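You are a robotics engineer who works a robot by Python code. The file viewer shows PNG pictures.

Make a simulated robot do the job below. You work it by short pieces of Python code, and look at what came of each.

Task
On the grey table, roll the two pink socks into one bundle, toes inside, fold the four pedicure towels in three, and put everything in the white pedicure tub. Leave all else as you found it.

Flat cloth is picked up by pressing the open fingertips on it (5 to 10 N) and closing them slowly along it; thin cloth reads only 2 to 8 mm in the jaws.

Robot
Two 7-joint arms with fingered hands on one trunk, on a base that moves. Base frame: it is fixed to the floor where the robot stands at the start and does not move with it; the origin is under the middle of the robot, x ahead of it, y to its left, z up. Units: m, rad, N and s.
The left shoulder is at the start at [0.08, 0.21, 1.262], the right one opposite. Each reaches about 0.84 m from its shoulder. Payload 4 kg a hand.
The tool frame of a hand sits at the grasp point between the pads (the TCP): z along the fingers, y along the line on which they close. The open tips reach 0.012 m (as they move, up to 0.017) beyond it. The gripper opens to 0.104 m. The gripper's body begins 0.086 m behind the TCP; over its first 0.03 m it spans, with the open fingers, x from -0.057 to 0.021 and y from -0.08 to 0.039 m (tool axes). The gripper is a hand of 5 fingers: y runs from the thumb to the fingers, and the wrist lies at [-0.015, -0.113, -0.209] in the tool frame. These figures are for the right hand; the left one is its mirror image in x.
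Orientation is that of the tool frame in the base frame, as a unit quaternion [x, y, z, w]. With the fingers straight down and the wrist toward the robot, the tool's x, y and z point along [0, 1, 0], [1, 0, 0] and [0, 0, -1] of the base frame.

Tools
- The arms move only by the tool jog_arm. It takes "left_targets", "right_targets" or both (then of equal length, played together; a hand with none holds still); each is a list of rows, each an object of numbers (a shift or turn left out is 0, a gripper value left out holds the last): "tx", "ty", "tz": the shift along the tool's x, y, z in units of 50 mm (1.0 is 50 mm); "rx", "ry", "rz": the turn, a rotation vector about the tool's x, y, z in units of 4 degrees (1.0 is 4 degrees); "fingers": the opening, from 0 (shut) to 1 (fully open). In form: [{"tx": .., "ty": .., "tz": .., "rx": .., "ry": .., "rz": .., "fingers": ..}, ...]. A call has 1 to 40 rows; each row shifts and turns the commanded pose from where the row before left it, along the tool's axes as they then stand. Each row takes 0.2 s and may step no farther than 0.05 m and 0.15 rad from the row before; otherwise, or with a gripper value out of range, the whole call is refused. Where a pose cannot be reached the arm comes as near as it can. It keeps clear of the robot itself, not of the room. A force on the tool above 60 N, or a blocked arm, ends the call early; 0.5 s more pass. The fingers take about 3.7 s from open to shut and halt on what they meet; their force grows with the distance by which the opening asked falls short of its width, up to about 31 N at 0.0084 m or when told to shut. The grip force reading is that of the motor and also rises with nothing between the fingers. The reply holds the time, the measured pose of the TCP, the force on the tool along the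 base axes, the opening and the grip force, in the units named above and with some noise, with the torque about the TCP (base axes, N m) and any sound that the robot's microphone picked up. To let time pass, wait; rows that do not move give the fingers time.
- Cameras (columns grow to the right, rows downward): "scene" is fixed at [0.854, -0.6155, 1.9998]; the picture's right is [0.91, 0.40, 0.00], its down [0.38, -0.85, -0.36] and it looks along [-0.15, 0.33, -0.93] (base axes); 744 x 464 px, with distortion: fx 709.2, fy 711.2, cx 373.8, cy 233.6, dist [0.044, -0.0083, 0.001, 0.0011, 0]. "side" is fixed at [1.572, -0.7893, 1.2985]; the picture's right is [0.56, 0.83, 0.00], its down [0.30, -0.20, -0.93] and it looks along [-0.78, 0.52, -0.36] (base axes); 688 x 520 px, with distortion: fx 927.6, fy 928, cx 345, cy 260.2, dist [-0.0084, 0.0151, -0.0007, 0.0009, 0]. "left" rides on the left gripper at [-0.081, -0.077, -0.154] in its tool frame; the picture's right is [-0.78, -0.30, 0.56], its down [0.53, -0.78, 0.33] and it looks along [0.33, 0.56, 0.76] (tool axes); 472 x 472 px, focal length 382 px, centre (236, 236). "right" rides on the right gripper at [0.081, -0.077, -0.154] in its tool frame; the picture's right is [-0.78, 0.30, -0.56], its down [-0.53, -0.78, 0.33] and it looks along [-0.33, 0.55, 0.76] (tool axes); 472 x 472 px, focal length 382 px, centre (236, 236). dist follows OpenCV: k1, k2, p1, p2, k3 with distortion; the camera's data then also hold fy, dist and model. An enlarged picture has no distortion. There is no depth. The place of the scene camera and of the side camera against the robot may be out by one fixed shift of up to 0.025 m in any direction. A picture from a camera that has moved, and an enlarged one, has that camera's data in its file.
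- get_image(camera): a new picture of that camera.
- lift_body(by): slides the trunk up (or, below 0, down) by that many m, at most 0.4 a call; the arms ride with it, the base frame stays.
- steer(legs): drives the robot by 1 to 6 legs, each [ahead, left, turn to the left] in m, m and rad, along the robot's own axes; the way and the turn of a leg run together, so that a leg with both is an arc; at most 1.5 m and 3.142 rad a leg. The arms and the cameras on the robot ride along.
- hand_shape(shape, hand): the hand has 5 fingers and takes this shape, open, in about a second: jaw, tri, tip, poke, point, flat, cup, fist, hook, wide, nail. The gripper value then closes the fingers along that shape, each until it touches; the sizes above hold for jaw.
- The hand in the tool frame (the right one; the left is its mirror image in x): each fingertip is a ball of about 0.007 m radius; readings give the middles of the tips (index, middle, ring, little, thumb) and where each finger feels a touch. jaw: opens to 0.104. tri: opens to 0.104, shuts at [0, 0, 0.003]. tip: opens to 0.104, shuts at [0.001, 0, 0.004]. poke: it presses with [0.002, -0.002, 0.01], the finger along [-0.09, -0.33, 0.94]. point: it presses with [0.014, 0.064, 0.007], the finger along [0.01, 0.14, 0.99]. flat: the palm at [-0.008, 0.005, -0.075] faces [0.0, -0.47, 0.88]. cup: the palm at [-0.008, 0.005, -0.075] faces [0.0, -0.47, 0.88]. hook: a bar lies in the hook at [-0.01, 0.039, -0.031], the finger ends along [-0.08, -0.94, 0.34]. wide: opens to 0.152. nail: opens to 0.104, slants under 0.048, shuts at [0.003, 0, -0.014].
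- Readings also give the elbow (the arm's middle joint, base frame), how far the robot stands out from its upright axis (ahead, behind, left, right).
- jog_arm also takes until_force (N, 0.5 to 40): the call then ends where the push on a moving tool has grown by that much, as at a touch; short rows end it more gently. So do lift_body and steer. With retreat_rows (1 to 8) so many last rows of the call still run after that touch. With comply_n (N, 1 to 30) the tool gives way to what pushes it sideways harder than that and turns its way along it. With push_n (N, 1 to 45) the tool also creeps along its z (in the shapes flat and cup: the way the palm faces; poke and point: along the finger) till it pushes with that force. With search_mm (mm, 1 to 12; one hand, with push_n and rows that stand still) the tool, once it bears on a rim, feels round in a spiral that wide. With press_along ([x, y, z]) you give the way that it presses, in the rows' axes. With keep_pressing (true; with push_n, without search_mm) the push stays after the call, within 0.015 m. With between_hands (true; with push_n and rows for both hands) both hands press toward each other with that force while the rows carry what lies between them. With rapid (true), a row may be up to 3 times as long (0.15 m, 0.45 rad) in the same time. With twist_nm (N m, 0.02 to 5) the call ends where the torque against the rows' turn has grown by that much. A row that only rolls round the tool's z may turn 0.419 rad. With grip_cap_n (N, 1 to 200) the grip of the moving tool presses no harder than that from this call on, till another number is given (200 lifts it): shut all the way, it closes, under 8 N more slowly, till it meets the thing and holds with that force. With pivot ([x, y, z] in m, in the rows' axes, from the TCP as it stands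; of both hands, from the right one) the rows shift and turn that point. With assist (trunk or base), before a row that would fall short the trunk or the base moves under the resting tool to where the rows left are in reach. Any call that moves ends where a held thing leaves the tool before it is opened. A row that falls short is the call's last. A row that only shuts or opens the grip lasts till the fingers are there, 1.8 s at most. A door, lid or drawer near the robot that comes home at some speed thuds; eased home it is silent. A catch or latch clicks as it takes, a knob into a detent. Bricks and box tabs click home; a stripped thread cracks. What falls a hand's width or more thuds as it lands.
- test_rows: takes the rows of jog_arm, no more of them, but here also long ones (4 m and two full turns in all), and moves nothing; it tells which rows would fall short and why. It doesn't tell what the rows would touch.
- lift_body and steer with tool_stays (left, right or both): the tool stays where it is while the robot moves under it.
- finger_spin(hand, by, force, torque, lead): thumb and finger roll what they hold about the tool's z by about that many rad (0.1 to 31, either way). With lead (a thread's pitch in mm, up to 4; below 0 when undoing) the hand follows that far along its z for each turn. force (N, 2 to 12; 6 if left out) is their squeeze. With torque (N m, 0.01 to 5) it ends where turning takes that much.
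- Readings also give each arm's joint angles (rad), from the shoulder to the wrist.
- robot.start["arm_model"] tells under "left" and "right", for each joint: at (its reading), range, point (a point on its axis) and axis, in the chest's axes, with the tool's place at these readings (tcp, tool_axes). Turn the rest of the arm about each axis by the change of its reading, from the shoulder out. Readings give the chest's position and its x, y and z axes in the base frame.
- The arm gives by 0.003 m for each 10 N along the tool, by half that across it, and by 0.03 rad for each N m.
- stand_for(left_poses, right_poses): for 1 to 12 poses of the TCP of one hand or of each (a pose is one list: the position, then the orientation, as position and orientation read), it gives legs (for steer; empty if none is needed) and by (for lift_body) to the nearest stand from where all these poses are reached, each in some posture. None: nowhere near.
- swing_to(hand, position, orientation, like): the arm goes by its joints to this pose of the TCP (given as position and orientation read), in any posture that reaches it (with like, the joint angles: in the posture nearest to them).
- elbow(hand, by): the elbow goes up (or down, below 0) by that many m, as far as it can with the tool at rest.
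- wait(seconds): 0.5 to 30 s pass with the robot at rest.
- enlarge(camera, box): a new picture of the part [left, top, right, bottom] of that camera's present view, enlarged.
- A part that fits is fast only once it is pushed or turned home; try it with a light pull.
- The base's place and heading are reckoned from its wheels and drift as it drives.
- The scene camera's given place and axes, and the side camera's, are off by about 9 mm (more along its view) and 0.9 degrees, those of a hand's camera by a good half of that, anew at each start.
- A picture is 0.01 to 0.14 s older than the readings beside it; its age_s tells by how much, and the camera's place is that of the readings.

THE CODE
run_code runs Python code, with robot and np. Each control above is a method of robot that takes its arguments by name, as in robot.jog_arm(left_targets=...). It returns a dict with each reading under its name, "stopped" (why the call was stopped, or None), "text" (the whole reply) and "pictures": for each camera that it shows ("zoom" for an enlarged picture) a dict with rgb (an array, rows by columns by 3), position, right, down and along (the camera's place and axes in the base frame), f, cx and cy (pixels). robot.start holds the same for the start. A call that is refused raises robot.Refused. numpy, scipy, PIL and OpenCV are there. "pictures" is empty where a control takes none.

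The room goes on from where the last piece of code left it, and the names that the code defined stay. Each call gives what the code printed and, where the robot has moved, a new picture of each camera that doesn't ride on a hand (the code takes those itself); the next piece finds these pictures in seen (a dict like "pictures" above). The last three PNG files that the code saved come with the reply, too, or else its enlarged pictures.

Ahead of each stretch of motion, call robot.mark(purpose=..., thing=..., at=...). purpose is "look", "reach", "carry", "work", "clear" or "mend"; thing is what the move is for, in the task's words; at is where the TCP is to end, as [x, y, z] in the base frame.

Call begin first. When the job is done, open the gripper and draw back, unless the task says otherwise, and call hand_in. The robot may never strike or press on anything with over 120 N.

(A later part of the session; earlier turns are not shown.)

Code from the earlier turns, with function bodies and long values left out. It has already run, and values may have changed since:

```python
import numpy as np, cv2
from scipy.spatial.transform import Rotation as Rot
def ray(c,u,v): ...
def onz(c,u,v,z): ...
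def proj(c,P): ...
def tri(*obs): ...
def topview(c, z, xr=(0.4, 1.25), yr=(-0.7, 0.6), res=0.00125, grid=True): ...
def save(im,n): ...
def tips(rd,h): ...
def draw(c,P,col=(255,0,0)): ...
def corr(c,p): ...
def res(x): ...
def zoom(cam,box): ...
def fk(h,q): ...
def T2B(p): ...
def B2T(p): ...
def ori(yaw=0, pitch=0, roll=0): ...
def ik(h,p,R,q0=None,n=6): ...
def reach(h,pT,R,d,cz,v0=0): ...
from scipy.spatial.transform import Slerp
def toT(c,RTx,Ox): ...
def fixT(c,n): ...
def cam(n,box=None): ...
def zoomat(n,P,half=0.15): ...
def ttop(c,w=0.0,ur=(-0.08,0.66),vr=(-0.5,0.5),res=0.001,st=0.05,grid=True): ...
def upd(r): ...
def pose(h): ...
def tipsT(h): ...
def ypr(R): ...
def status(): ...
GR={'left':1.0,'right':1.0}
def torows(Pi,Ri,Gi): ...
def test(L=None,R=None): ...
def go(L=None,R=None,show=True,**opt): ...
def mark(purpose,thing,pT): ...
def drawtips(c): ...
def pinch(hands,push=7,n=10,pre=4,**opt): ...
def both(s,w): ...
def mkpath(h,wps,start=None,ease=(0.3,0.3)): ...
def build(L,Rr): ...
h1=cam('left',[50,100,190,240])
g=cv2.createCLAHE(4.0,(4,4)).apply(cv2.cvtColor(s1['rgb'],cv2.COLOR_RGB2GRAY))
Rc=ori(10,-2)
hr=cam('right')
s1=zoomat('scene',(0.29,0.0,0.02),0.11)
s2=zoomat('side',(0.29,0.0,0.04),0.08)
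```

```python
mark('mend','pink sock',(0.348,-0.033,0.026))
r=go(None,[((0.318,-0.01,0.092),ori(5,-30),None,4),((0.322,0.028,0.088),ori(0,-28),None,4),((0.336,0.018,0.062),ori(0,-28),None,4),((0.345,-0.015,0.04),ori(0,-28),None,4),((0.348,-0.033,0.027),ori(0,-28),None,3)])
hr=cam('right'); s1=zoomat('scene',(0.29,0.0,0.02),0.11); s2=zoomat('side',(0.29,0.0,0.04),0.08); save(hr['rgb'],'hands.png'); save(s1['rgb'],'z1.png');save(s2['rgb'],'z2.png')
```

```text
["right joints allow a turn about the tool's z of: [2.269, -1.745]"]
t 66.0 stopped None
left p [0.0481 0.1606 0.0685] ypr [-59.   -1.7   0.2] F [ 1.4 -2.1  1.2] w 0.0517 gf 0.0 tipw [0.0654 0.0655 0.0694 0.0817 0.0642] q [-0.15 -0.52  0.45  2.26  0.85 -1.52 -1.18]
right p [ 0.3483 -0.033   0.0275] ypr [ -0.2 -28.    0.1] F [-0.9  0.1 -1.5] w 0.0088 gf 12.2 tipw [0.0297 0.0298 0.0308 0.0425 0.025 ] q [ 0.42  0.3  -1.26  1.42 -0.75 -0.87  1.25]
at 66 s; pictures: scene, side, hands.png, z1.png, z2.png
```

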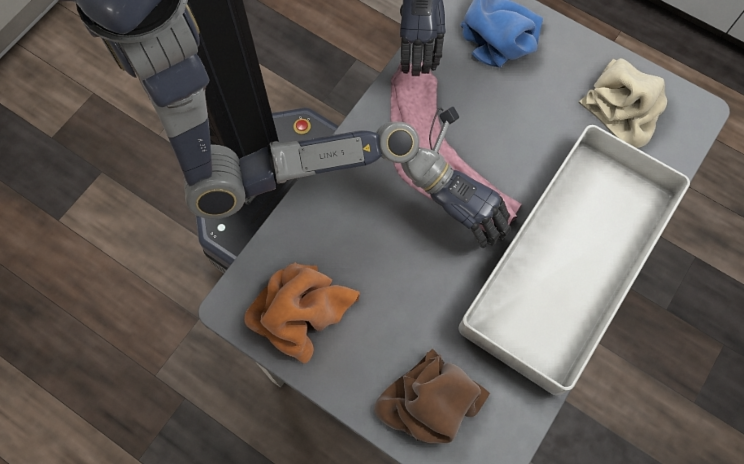

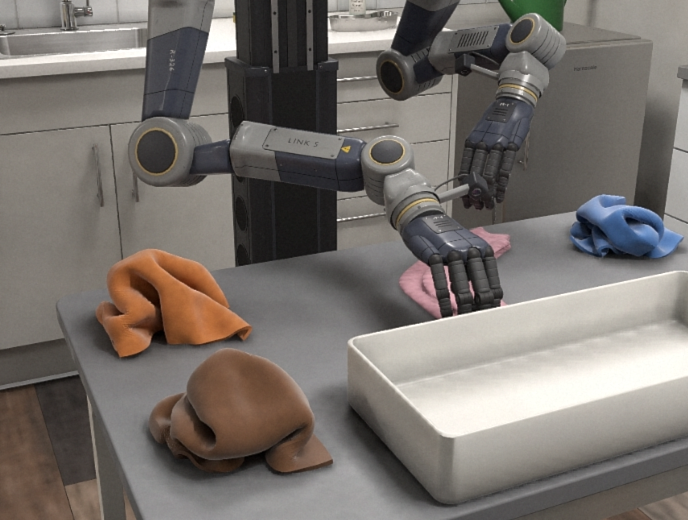

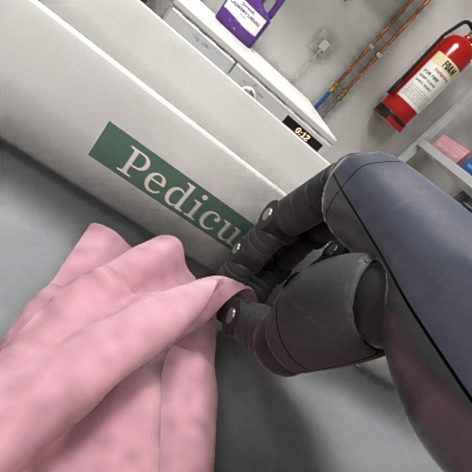

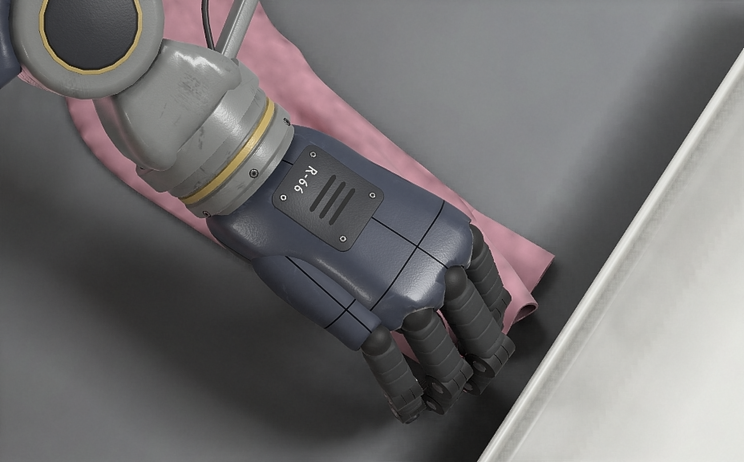

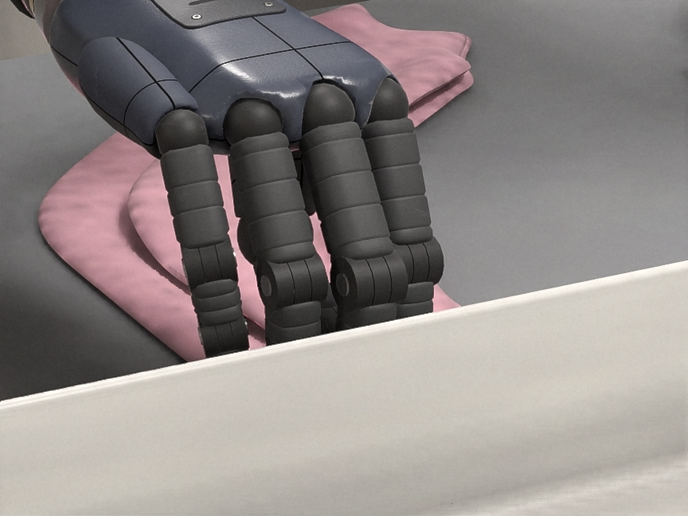

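```python
mark('clear','pink sock',(0.2,-0.23,0.14))
r=go(None,[((0.347,-0.047,0.023),ori(0,-26),None,3),((0.345,-0.05,0.024),ori(0,-26),0.25,5),((0.335,-0.085,0.045),ori(0,-22),0.28,4),((0.2,-0.23,0.14),ori(0,-2),0.5,9)])
s1=zoomat('scene',(0.2,0.08,0.02),0.2); s2=zoomat('side',(0.16,0.08,0.02),0.1); save(s2['rgb'],'z2.png')
hl=cam('left')
save(np.hstack([ttop(hl,0.008,(-0.02,0.42),(-0.1,0.25),0.0007),ttop(s1,0.008,(-0.02,0.42),(-0.1,0.25),0.0007)]),'top.png')
```

```text
["right joints allow a turn about the tool's z of: [0.873, -4.014]"]
t 71.1 stopped None
left p [0.0479 0.1604 0.0685] ypr [-59.   -1.7   0.2] F [ 0.4 -1.2  0.9] w 0.0517 gf 0.1 tipw [0.0654 0.0655 0.0694 0.0817 0.0642] q [-0.15 -0.52  0.45  2.26  0.85 -1.52 -1.18]
right p [ 0.1996 -0.2304  0.1401] ypr [-0.  -2.1 -0.2] F [ 0.  -0.8  0.6] w 0.051 gf 0.1 tipw [0.1369 0.1378 0.1423 0.1538 0.1359] q [ 1.24 -0.01 -1.1   2.24  0.07 -1.56 -0.12]
at 71 s; pictures: scene, side, z2.png, top.png
```

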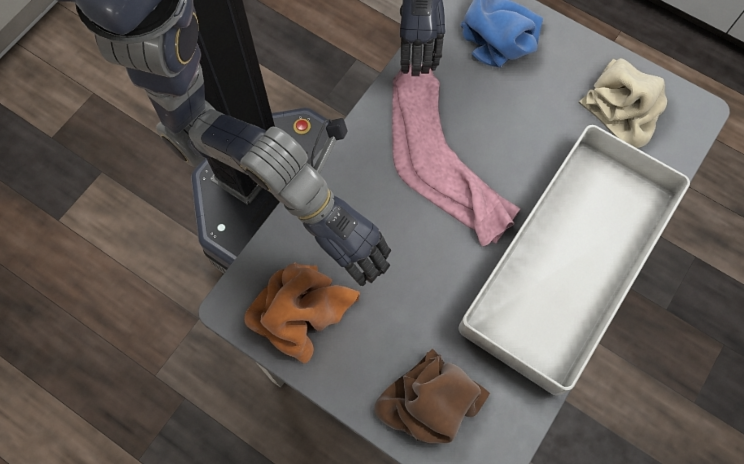

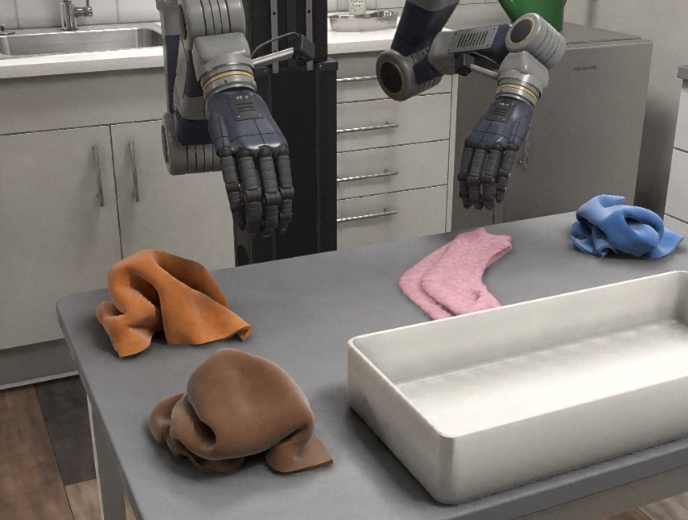

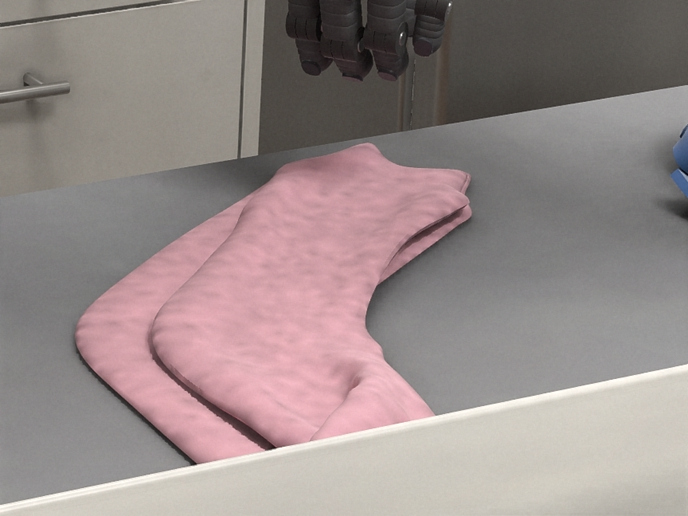

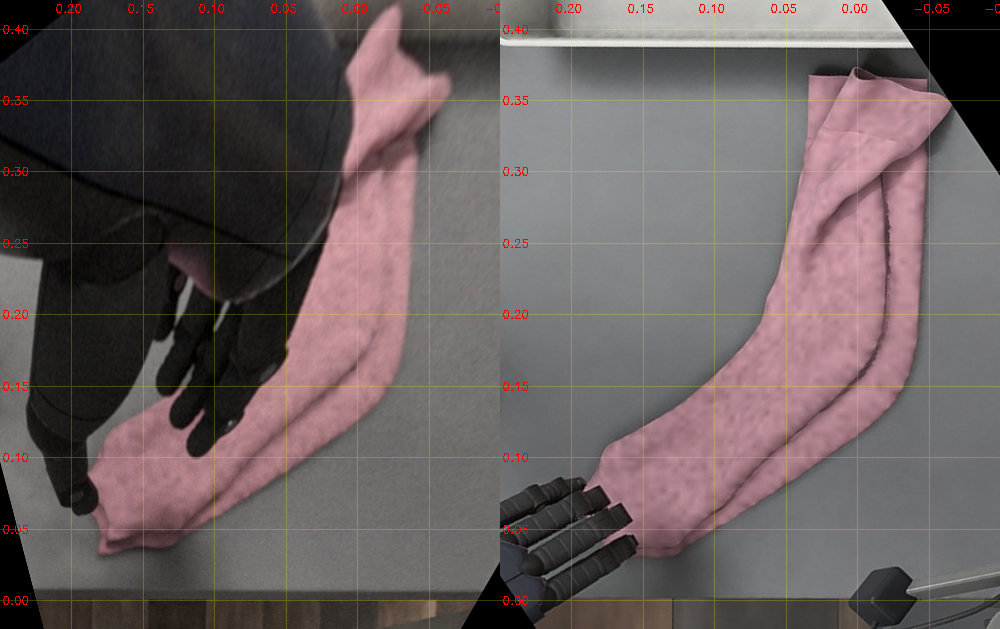

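```python
s1=zoomat('scene',(0.29,0.0,0.02),0.09); h1=cam('left',[50,90,210,250]); h2=cam('left',[170,230,370,430])
g=cv2.createCLAHE(4.0,(4,4)).apply(cv2.cvtColor(s1['rgb'],cv2.COLOR_RGB2GRAY)); save(cv2.resize(g,None,fx=1.5,fy=1.5,interpolation=cv2.INTER_CUBIC),'z1.png')
save(np.hstack([h1['rgb'],h2['rgb']]),'hands.png')
```

```text
at 71 s; pictures: z1.png, hands.png
```

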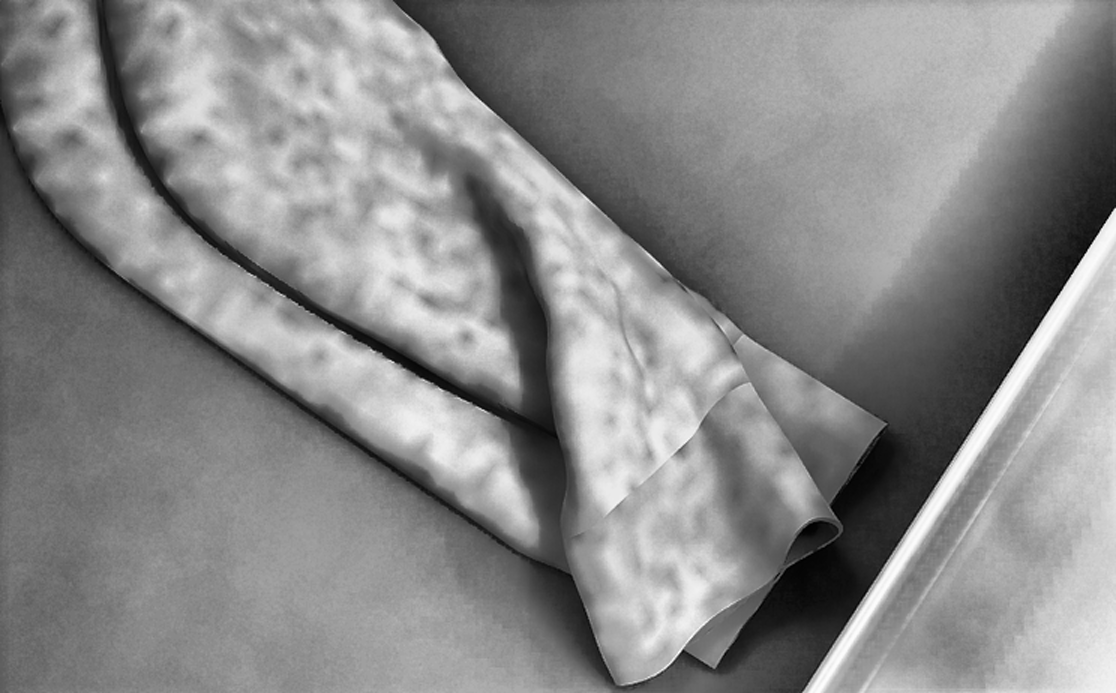

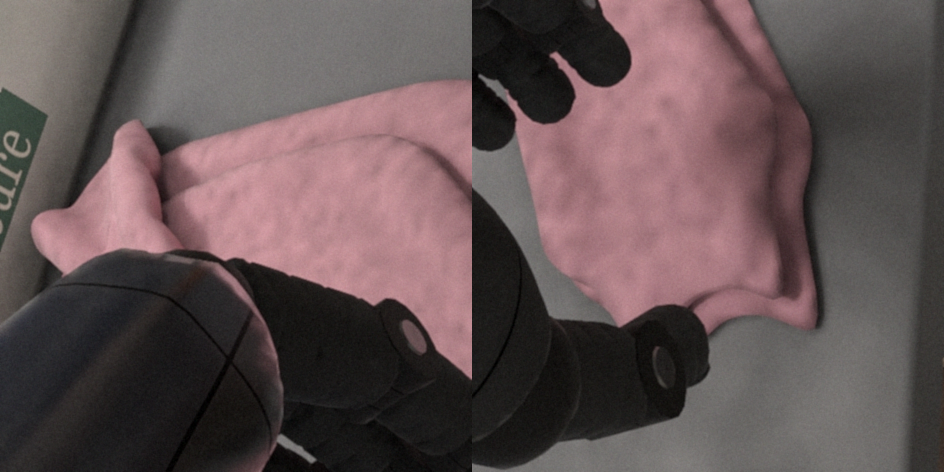

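```python
YW=-60; d=np.array([np.cos(np.radians(YW)),np.sin(np.radians(YW)),0]); toe=np.array([0.056,0.183,0])
hl=cam('left'); 
print([onz(hl,170+x*200/472,230+y*200/472,0.003) for x,y in[(345,327),(275,314),(235,335)]])
def S(s,w): return toe+d*s+[0,0,w]
test([(S(0.009,0.016),ori(YW,-11),0.36,6),(S(0.03,0.05),ori(YW,10),0.0,6),(S(0.07,0.055),ori(YW,35),0.0,6),(S(0.105,0.028),ori(YW,52),0.0,6),(S(0.13,0.06),ori(YW,52),0.0,6)])
```

```text
[array([0.033 , 0.1815, 0.003 ]), array([0.0525, 0.1808, 0.003 ]), array([0.0634, 0.1875, 0.003 ])]
every row is in reach
left fingertips at the last pose, as now bent (base frame): [[0.671, -0.008, 0.85], [0.687, -0.002, 0.85], [0.704, 0.001, 0.852], [0.721, -0.004, 0.858], [0.662, 0.032, 0.903]]
at 71 s; pictures: scene, side
```

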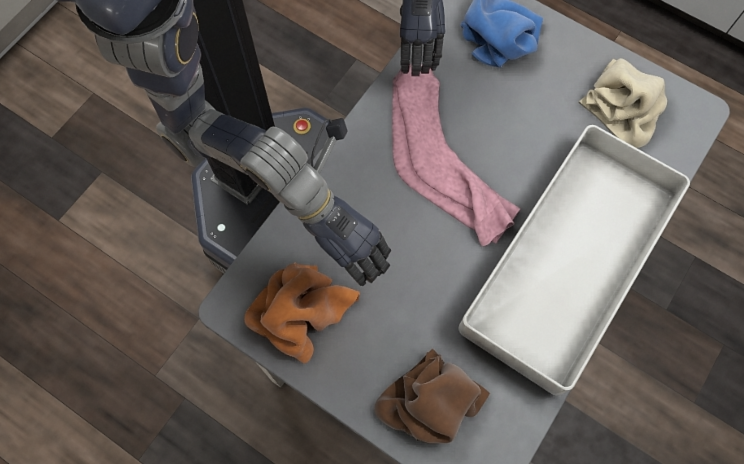

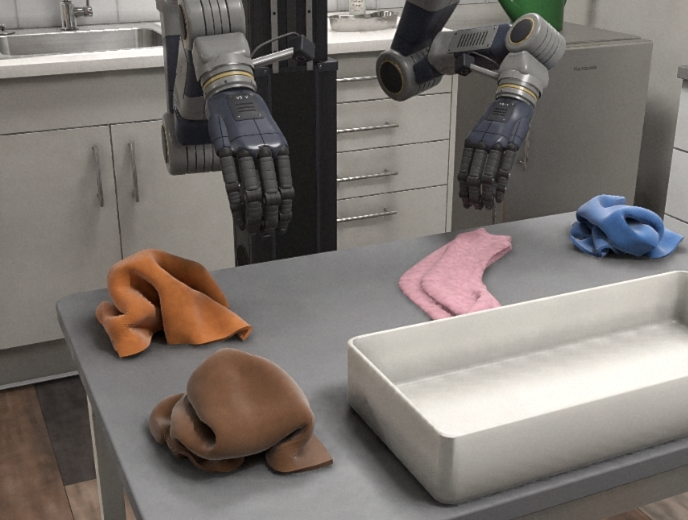

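```python
toe=np.array([0.053,0.182,0])
def pinch2(spec,push=8,n=8,pre=3,cap=14,**opt):
    # spec: hand -> (horizontal shift vector during closing, end rotation or None)
    kw={}
    for h,(sh,R1) in spec.items():
        p,R=pose(h); g=GR[h]
        ts=np.linspace(0,1,n+1)
        Pi=p+np.outer(ts,np.array(sh,float)); Ri=Slerp([0,1],Rot.concatenate([R,R if R1 is None else R1]))(ts); Gi=g*(1-ts)
        kw[h+'_targets']=[dict(tx=0.)]*pre+torows(Pi,Ri,Gi)+[dict(fingers=0.)]*2
        GR[h]=0.
    if push: opt['push_n']=push
    r=upd(robot.jog_arm(**kw,grip_cap_n=cap,**opt))
    print([l for l in r['text'].split('\n') if 'touch' in l or 'push' in l or 'stop' in l or 'feel' in l or 'sound' in l or 'mean' in l]); status(); return r
mark('reach','pink socks',S(0.0135,0.015))
r=go([(S(0.0135,0.04),ori(YW,-11),0.38,5),(S(0.0135,0.0158),ori(YW,-11),0.38,5)],None)
h0=cam('left',[130,200,370,440])
r=pinch2({'left':(d*0.014,ori(YW,-14))},push=7)
h1=cam('left',[130,200,370,440]); save(np.hstack([h0['rgb'],h1['rgb']]),'hands.png')
```

```text
['left_touch: [-, -, -, -, [-0.0038, -0.0312, 0.0121]]', "left joints allow a turn about the tool's z of: [0.873, -0.873]"]
t 73.3 stopped None
left p [0.0594 0.1713 0.0194] ypr [-60.  -10.8   0.1] F [-2.5  1.   9.4] w 0.0401 gf 0.0 tipw [0.0208 0.0205 0.0251 0.0368 0.0114] q [-0.1  -0.52  0.51  2.    1.08 -1.43 -1.48]
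right p [ 0.1992 -0.2303  0.1402] ypr [-0.  -2.1 -0.2] F [-0.3 -0.6  0.5] w 0.051 gf 0.0 tipw [0.137  0.1379 0.1424 0.1539 0.136 ] q [ 1.24 -0.01 -1.1   2.24  0.07 -1.56 -0.12]
['left_mean force: [-0.52, 0.15, 6.19]', 'right_mean force: [-0.35, -0.37, 0.46]']
t 76.4 stopped None
left p [0.0667 0.1582 0.0138] ypr [-60.  -14.4  -0. ] F [-0.7 -0.2  6.4] w 0.0092 gf 14.1 tipw [0.0135 0.015  0.0152 0.0279 0.0124] q [-0.09 -0.52  0.48  1.96  1.13 -1.39 -1.52]
right p [ 0.1994 -0.2303  0.14  ] ypr [-0.  -2.1 -0.2] F [-0.2 -0.3  0.5] w 0.051 gf 0.1 tipw [0.1368 0.1377 0.1422 0.1537 0.1358] q [ 1.24 -0.01 -1.1   2.24  0.07 -1.56 -0.12]
at 76 s; pictures: scene, side, hands.png
```

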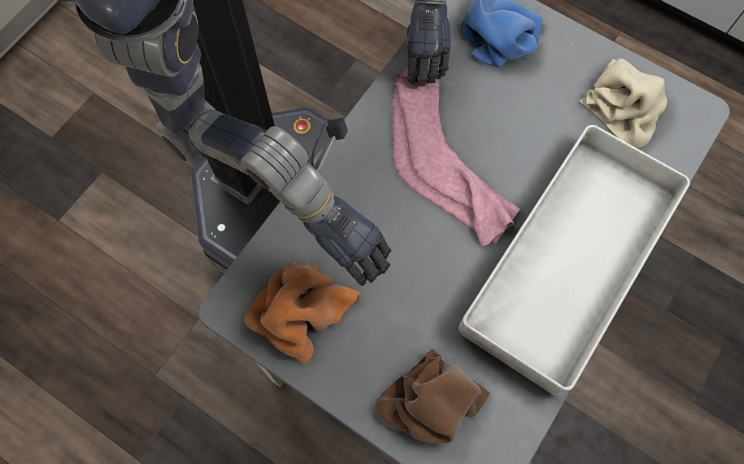

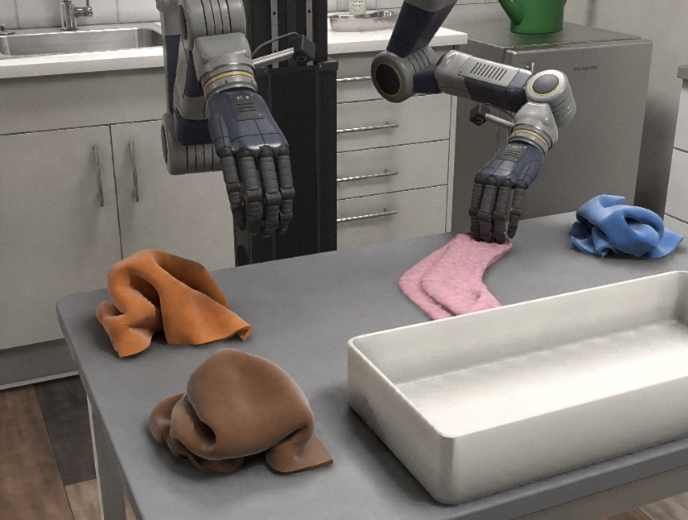

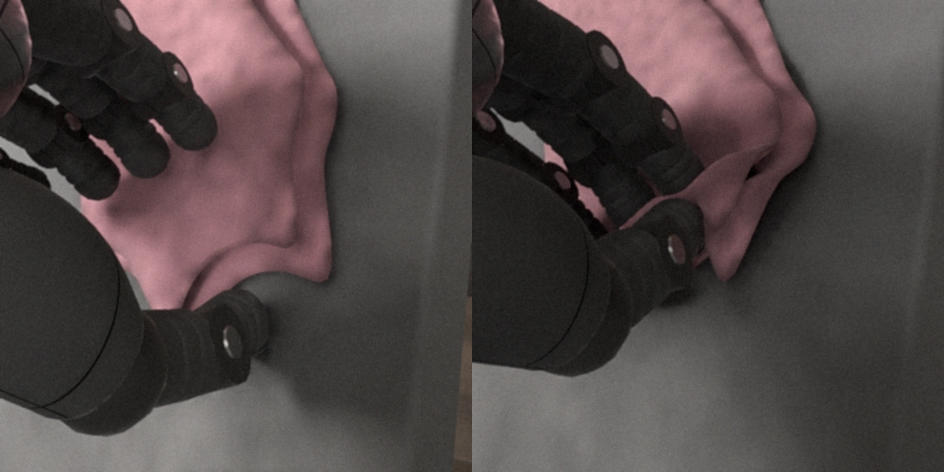

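```python
mark('work','pink socks',S(0.105,0.028))
r=go([(S(0.033,0.04),ori(YW,0),None,4),(S(0.058,0.058),ori(YW,22),None,4)],None)
hl=cam('left'); s2=zoomat('side',S(0.05,0.04),0.08); s1=zoomat('scene',S(0.06,0.03),0.1)
save(hl['rgb'],'hands.png'); save(np.hstack([s1['rgb'],s2['rgb'][:462]]),'z1.png')
```

```text
["left joints allow a turn about the tool's z of: [0.349, -1.571]"]
t 78.7 stopped None
left p [0.082  0.1315 0.0557] ypr [-60.2  22.3  -0.2] F [ 0. -2.  1.] w 0.0031 gf 14.3 tipw [0.0483 0.05   0.0542 0.0652 0.056 ] q [-0.4  -0.13  0.2   2.13  0.22 -1.82 -0.76]
right p [ 0.1996 -0.2302  0.1402] ypr [-0.  -2.1 -0.2] F [ 0.3 -0.2  0.4] w 0.051 gf 0.0 tipw [0.137  0.1379 0.1424 0.1539 0.136 ] q [ 1.24 -0.02 -1.1   2.24  0.07 -1.56 -0.12]
at 79 s; pictures: scene, side, hands.png, z1.png
```

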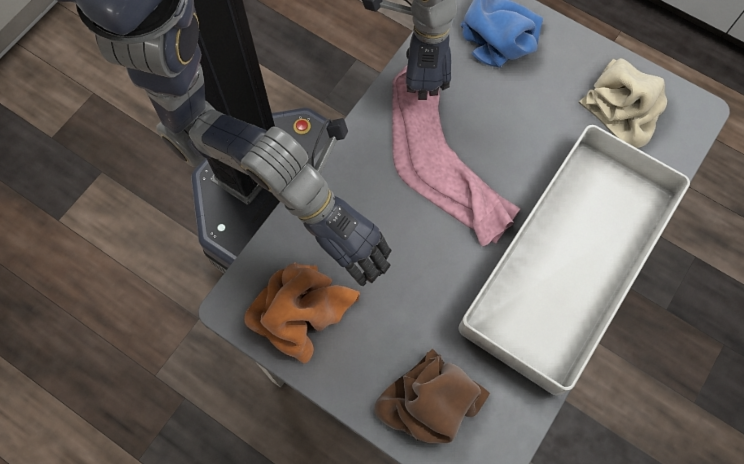

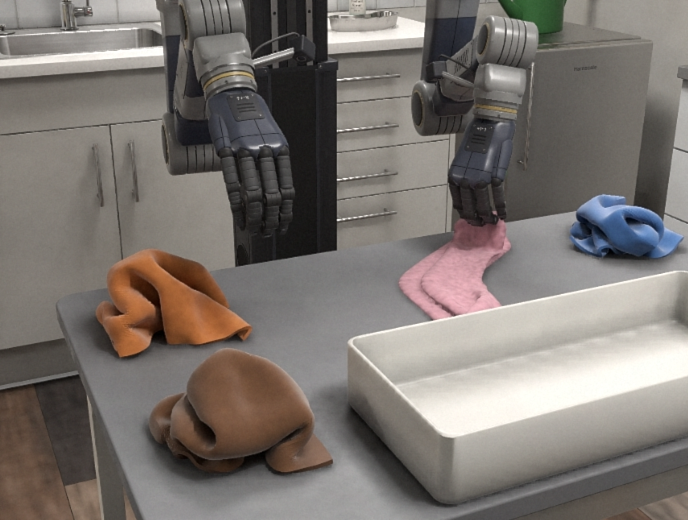

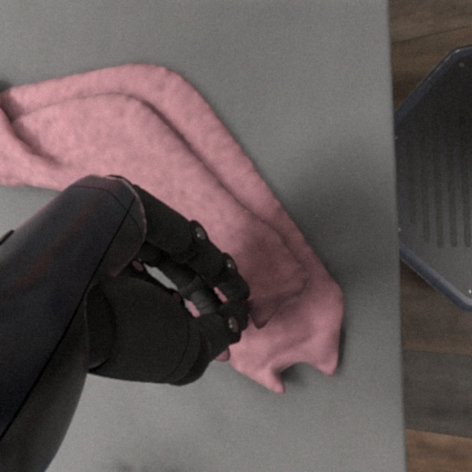

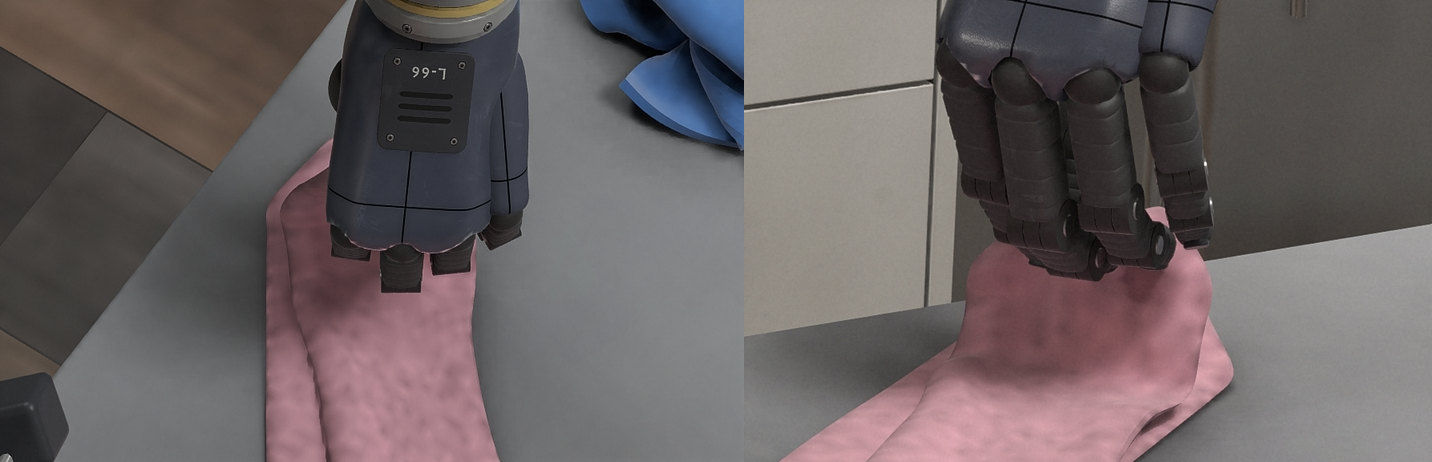

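```python
nn=np.array([-d[1],d[0],0])  # to the left of the rolling direction
mark('work','pink socks',S(0.095,0.03))
r=go([(S(0.082,0.046)-nn*0.004,ori(YW,42),None,4),(S(0.094,0.03)-nn*0.006,ori(YW,48),None,4),(S(0.098,0.035)-nn*0.006,ori(YW,46),0.18,4),(S(0.112,0.062)-nn*0.006,ori(YW,36),0.3,4),(S(0.06,0.075)-nn*0.003,ori(YW,5),0.45,6)],None)
hl=cam('left'); s2=zoomat('side',S(0.05,0.03),0.08); s1=zoomat('scene',S(0.06,0.03),0.1)
save(hl['rgb'],'hands.png'); save(np.hstack([s1['rgb'],s2['rgb'][:462]]),'z1.png')
```

```text
["left joints allow a turn about the tool's z of: [0.873, -1.92]"]
t 84.0 stopped None
left p [0.0806 0.1279 0.0755] ypr [-60.    4.7   0. ] F [ 0.  -1.4  1.3] w 0.0456 gf 0.1 tipw [0.0691 0.0691 0.0725 0.0852 0.0752] q [-1.15 -0.58  0.9   2.24  0.76 -1.35 -0.58]
right p [ 0.1996 -0.2295  0.1395] ypr [-0.  -2.  -0.2] F [-0.9 -1.1  1.1] w 0.051 gf 0.0 tipw [0.1362 0.1371 0.1416 0.1531 0.1354] q [ 1.24 -0.02 -1.1   2.24  0.07 -1.56 -0.12]
at 84 s; pictures: scene, side, hands.png, z1.png
```

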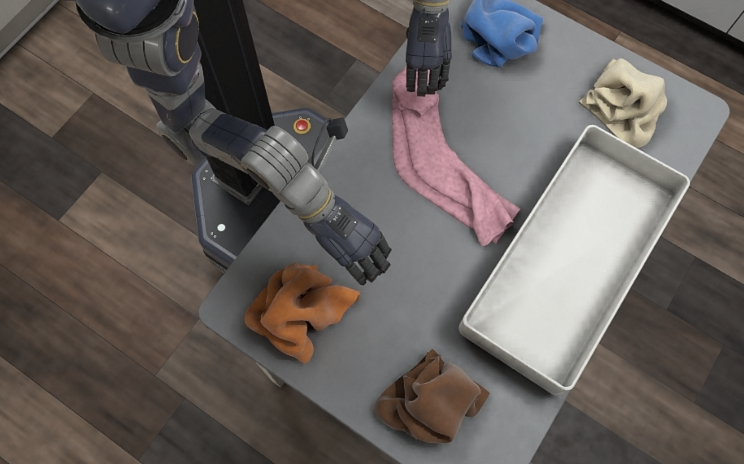

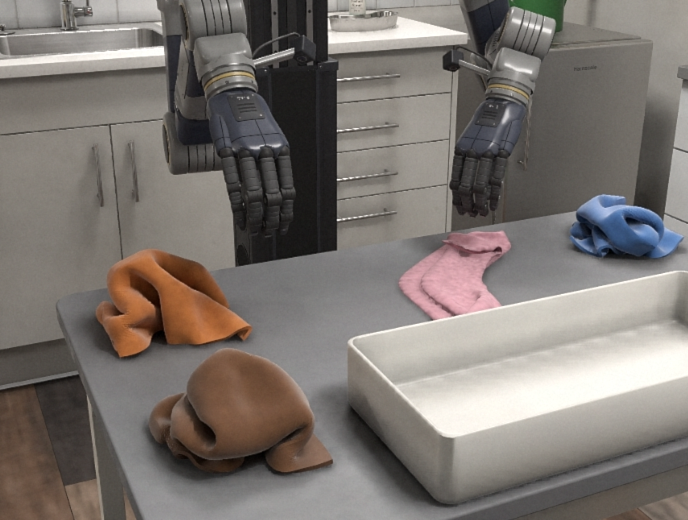

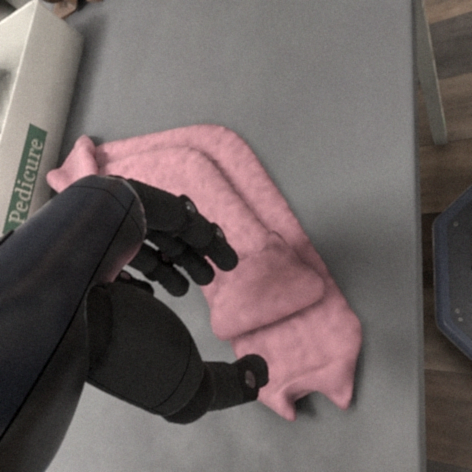

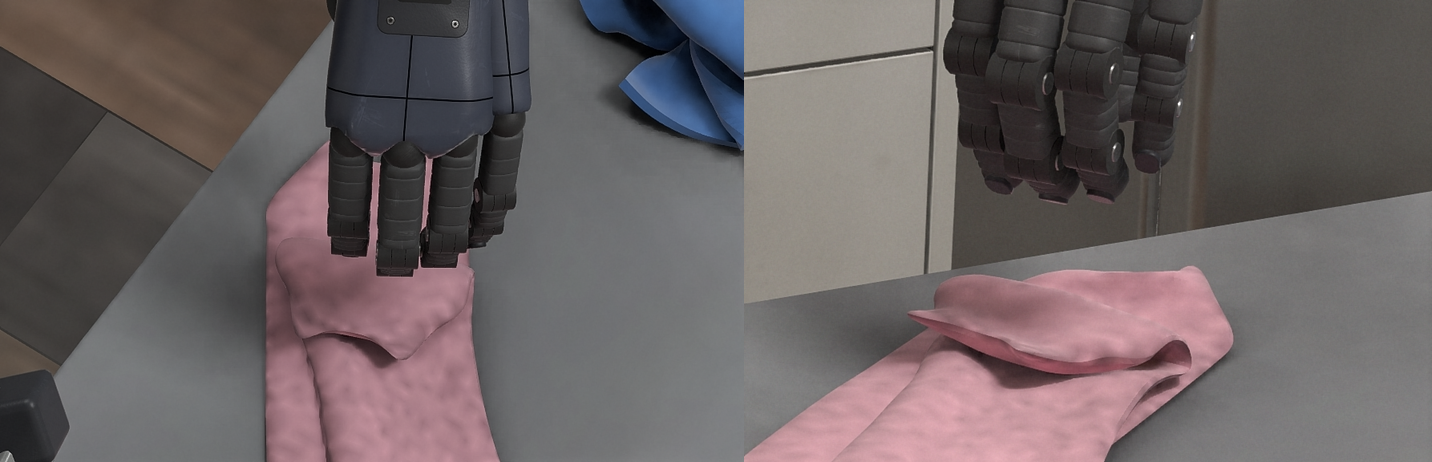

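```python
def sview(c,org,yaw,w=0.01,sr=(-0.05,0.25),nr=(-0.1,0.1),res=0.0005):
    dd=np.array([np.cos(np.radians(yaw)),np.sin(np.radians(yaw)),0]);n_=np.array([-dd[1],dd[0],0])
    cc=dict(c); Rz=Rot.from_euler('z',yaw,degrees=True)
    cc['position']=Rz.inv().apply(np.array(c['position'])-np.array([org[0],org[1],0]))
    for k in('right','down','along'): cc[k]=Rz.inv().apply(c[k])
    return ttop(cc,w,sr,nr,res,st=0.02)
s1=zoomat('scene',S(0.08,0.01),0.14)
save(np.hstack([sview(hl,toe,YW,0.005,(-0.04,0.2)),sview(hl,toe,YW,0.02,(-0.04,0.2)),sview(s1,toe,YW,0.02,(-0.04,0.2))]),'top.png')
```

```text
at 84 s; pictures: top.png
```

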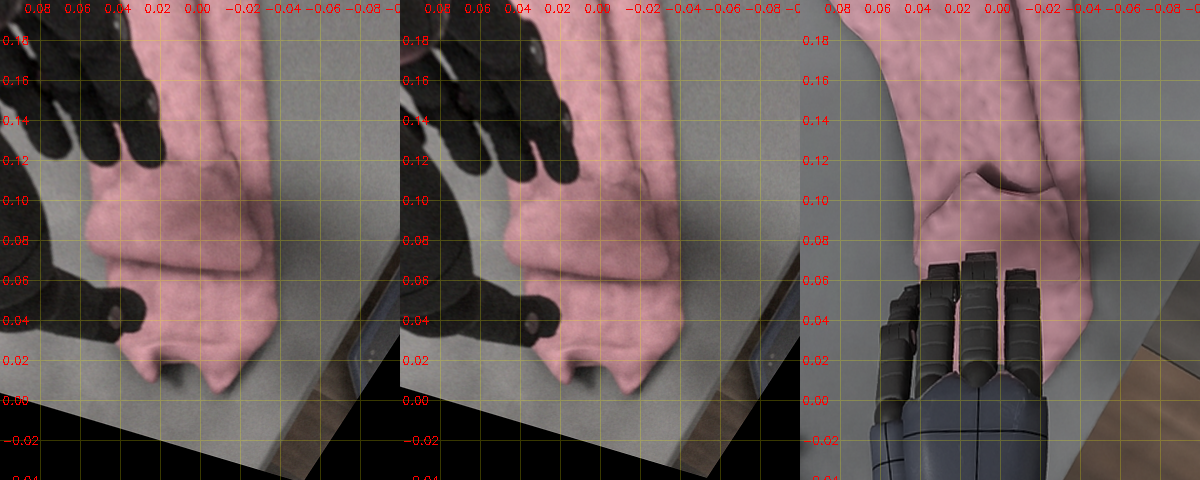

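```python
mark('reach','pink socks',S(0.027,0.015))
r=go([(S(0.027,0.045),ori(YW,-2.5),0.36,5),(S(0.027,0.0155),ori(YW,-2.5),0.36,5)],None)
h0=cam('left',[130,200,370,440])
r=pinch2({'left':(d*0.006,None)},push=7,n=7,pre=2)
h1=cam('left',[130,200,370,440]); save(np.hstack([h0['rgb'],h1['rgb']]),'hands.png')
```

```text
["left joints allow a turn about the tool's z of: [1.571, -1.222]"]
t 86.5 stopped None
left p [0.0668 0.1596 0.0153] ypr [-60.   -2.2   0.1] F [-0.5 -1.   3.4] w 0.0381 gf 0.1 tipw [0.0123 0.0126 0.0167 0.029  0.0107] q [-0.94 -0.79  0.72  2.07  1.03 -0.96 -0.94]
right p [ 0.1996 -0.2296  0.1396] ypr [-0.  -2.1 -0.2] F [-0.5 -0.9  0.5] w 0.051 gf 0.1 tipw [0.1364 0.1373 0.1418 0.1533 0.1354] q [ 1.24 -0.01 -1.11  2.24  0.07 -1.56 -0.11]
['left_mean force: [0.61, 1.63, 6.54]', 'right_mean force: [-0.57, -0.66, 0.55]']
t 90.6 stopped None
left p [0.07   0.1538 0.0139] ypr [-60.   -2.2   0.2] F [0.2 1.8 6.8] w 0.0085 gf 13.4 tipw [0.0115 0.0114 0.0132 0.026  0.0128] q [-0.95 -0.77  0.71  2.06  1.   -0.96 -0.92]
right p [ 0.1994 -0.2296  0.1397] ypr [-0.  -2.1 -0.2] F [-0.3 -0.8  0.4] w 0.051 gf 0.0 tipw [0.1365 0.1374 0.1419 0.1534 0.1355] q [ 1.24 -0.01 -1.11  2.24  0.07 -1.56 -0.11]
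at 91 s; pictures: scene, side, hands.png
```

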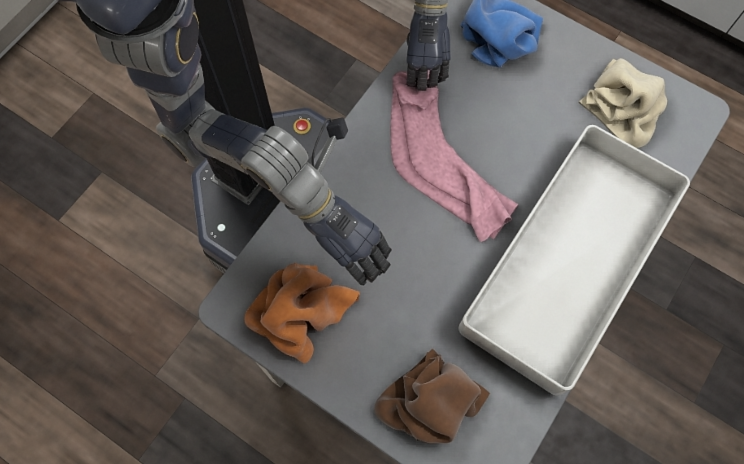

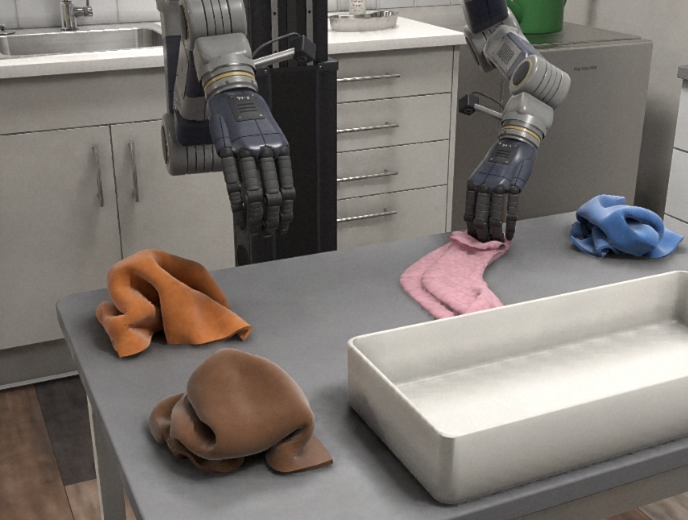

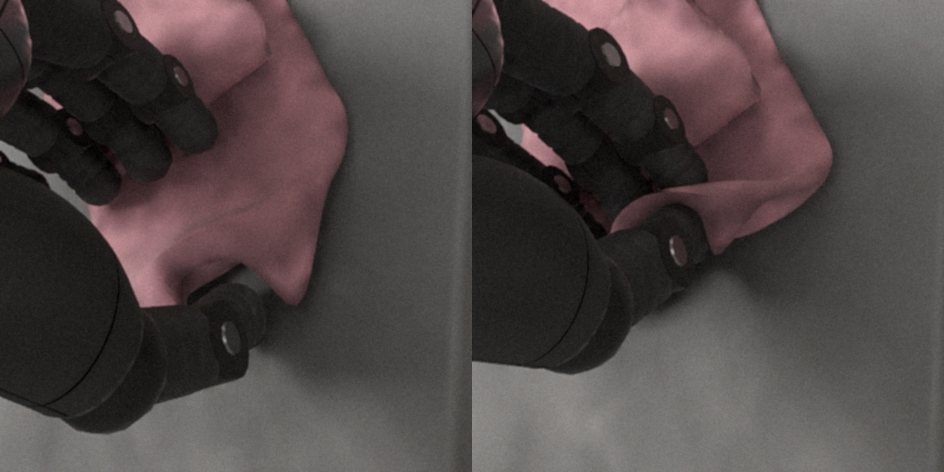

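```python
mark('work','pink socks',S(0.122,0.036))
r=go([(S(0.04,0.042),ori(YW,8),None,4),(S(0.072,0.062),ori(YW,26),None,4),(S(0.106,0.053),ori(YW,42),None,4),(S(0.122,0.036),ori(YW,48),None,3)],None)
hl=cam('left'); s2=zoomat('side',S(0.09,0.03),0.07); s1=zoomat('scene',S(0.1,0.03),0.1)
save(hl['rgb'],'hands.png'); save(np.hstack([s1['rgb'],s2['rgb'][:462]]),'z1.png')
```

```text
["left joints allow a turn about the tool's z of: [1.745, -2.618]"]
t 94.7 stopped None
left p [0.1137 0.076  0.0338] ypr [-60.3  47.9  -0.3] F [ 1.3 -3.   2.6] w 0.0071 gf 14.5 tipw [0.0246 0.0263 0.0288 0.0351 0.0364] q [-1.34  0.43  1.02  1.6  -0.52 -1.96 -0.82]
right p [ 0.1997 -0.2306  0.1394] ypr [-0.  -2.  -0.1] F [-0.9 -1.1  0.3] w 0.051 gf 0.1 tipw [0.1361 0.1371 0.1415 0.153  0.1352] q [ 1.24 -0.02 -1.1   2.24  0.07 -1.56 -0.12]
at 95 s; pictures: scene, side, hands.png, z1.png
```

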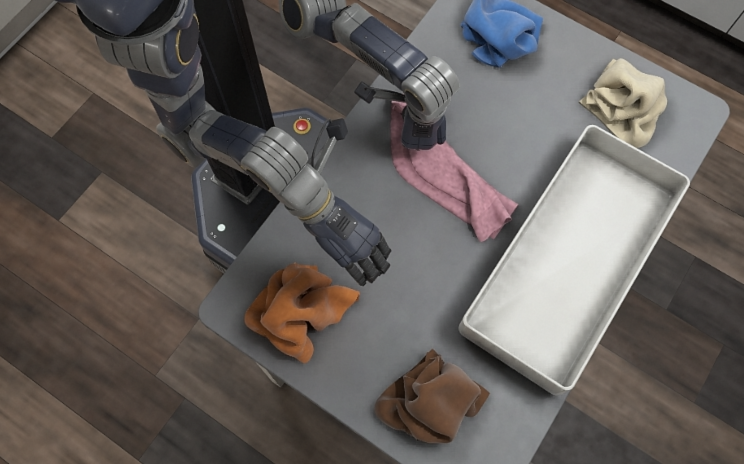

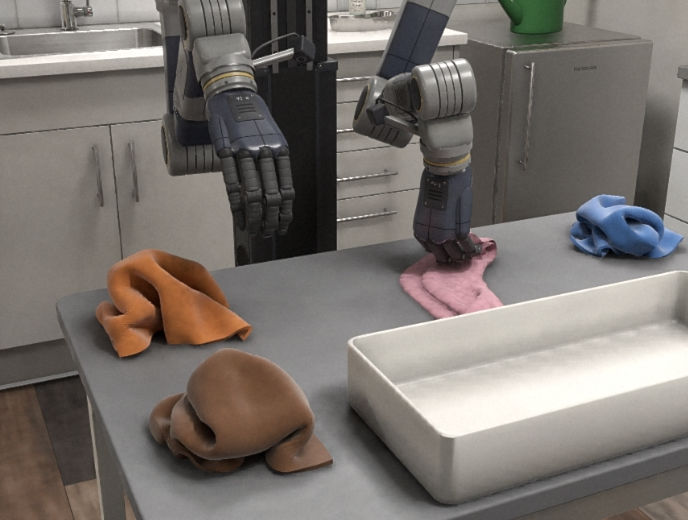

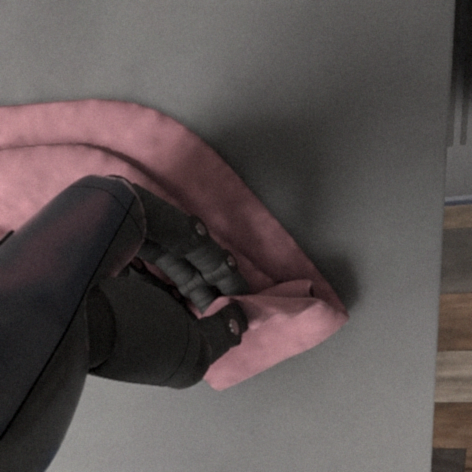

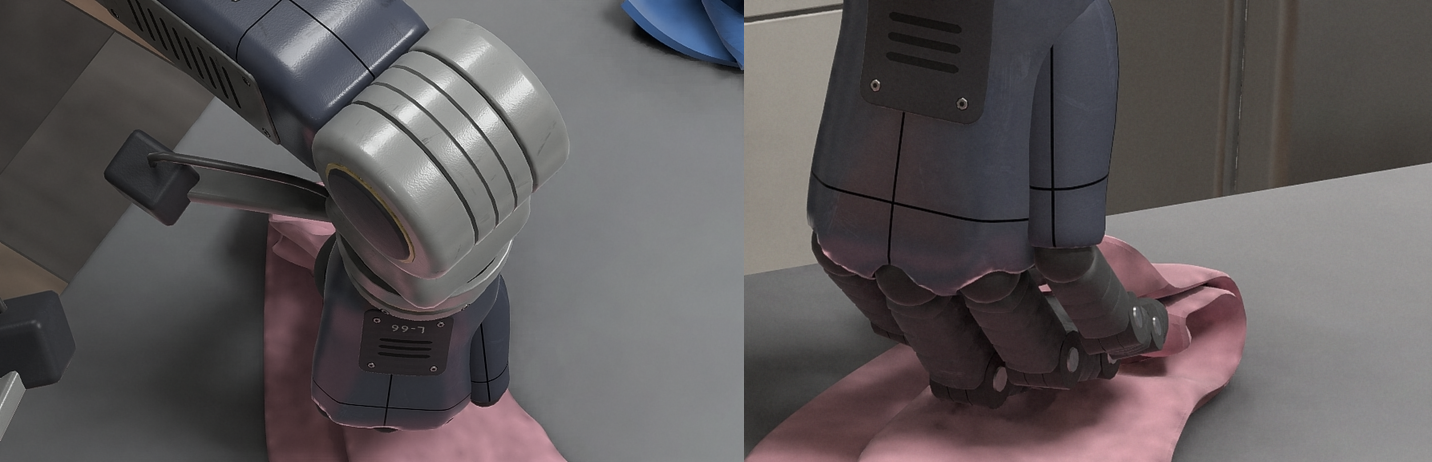

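```python
mark('work','pink socks',S(0.1,0.08))
r=go([(S(0.126,0.035),ori(YW,38),0.0,2),(S(0.132,0.038),ori(YW,34),0.2,4),(S(0.145,0.066),ori(YW,24),0.32,4),(S(0.105,0.08),ori(YW,-8),0.55,6)],None)
hl=cam('left'); s2=zoomat('side',S(0.1,0.03),0.07); s1=zoomat('scene',S(0.12,0.02),0.11)
save(np.hstack([s1['rgb'],s2['rgb'][:462]]),'z1.png')
save(np.hstack([sview(hl,toe,YW,0.02,(0.02,0.256)),sview(s1,toe,YW,0.02,(0.02,0.256)),hl['rgb']]),'top.png')
```

```text
["left joints allow a turn about the tool's z of: [0.873, -2.094]"]
t 98.3 stopped None
left p [0.1061 0.0925 0.0805] ypr [-59.8  -8.    0.2] F [ 0.  -0.1  1. ] w 0.0554 gf 0.0 tipw [0.0813 0.0813 0.0855 0.0975 0.0723] q [-1.16 -0.63  0.86  2.18  0.91 -1.06 -0.64]
right p [ 0.1997 -0.2297  0.1394] ypr [-0.  -2.  -0.2] F [-2.1 -0.7 -0.2] w 0.051 gf 0.0 tipw [0.1361 0.137  0.1415 0.153  0.1353] q [ 1.24 -0.01 -1.11  2.24  0.07 -1.56 -0.11]
at 98 s; pictures: scene, side, z1.png, top.png
```

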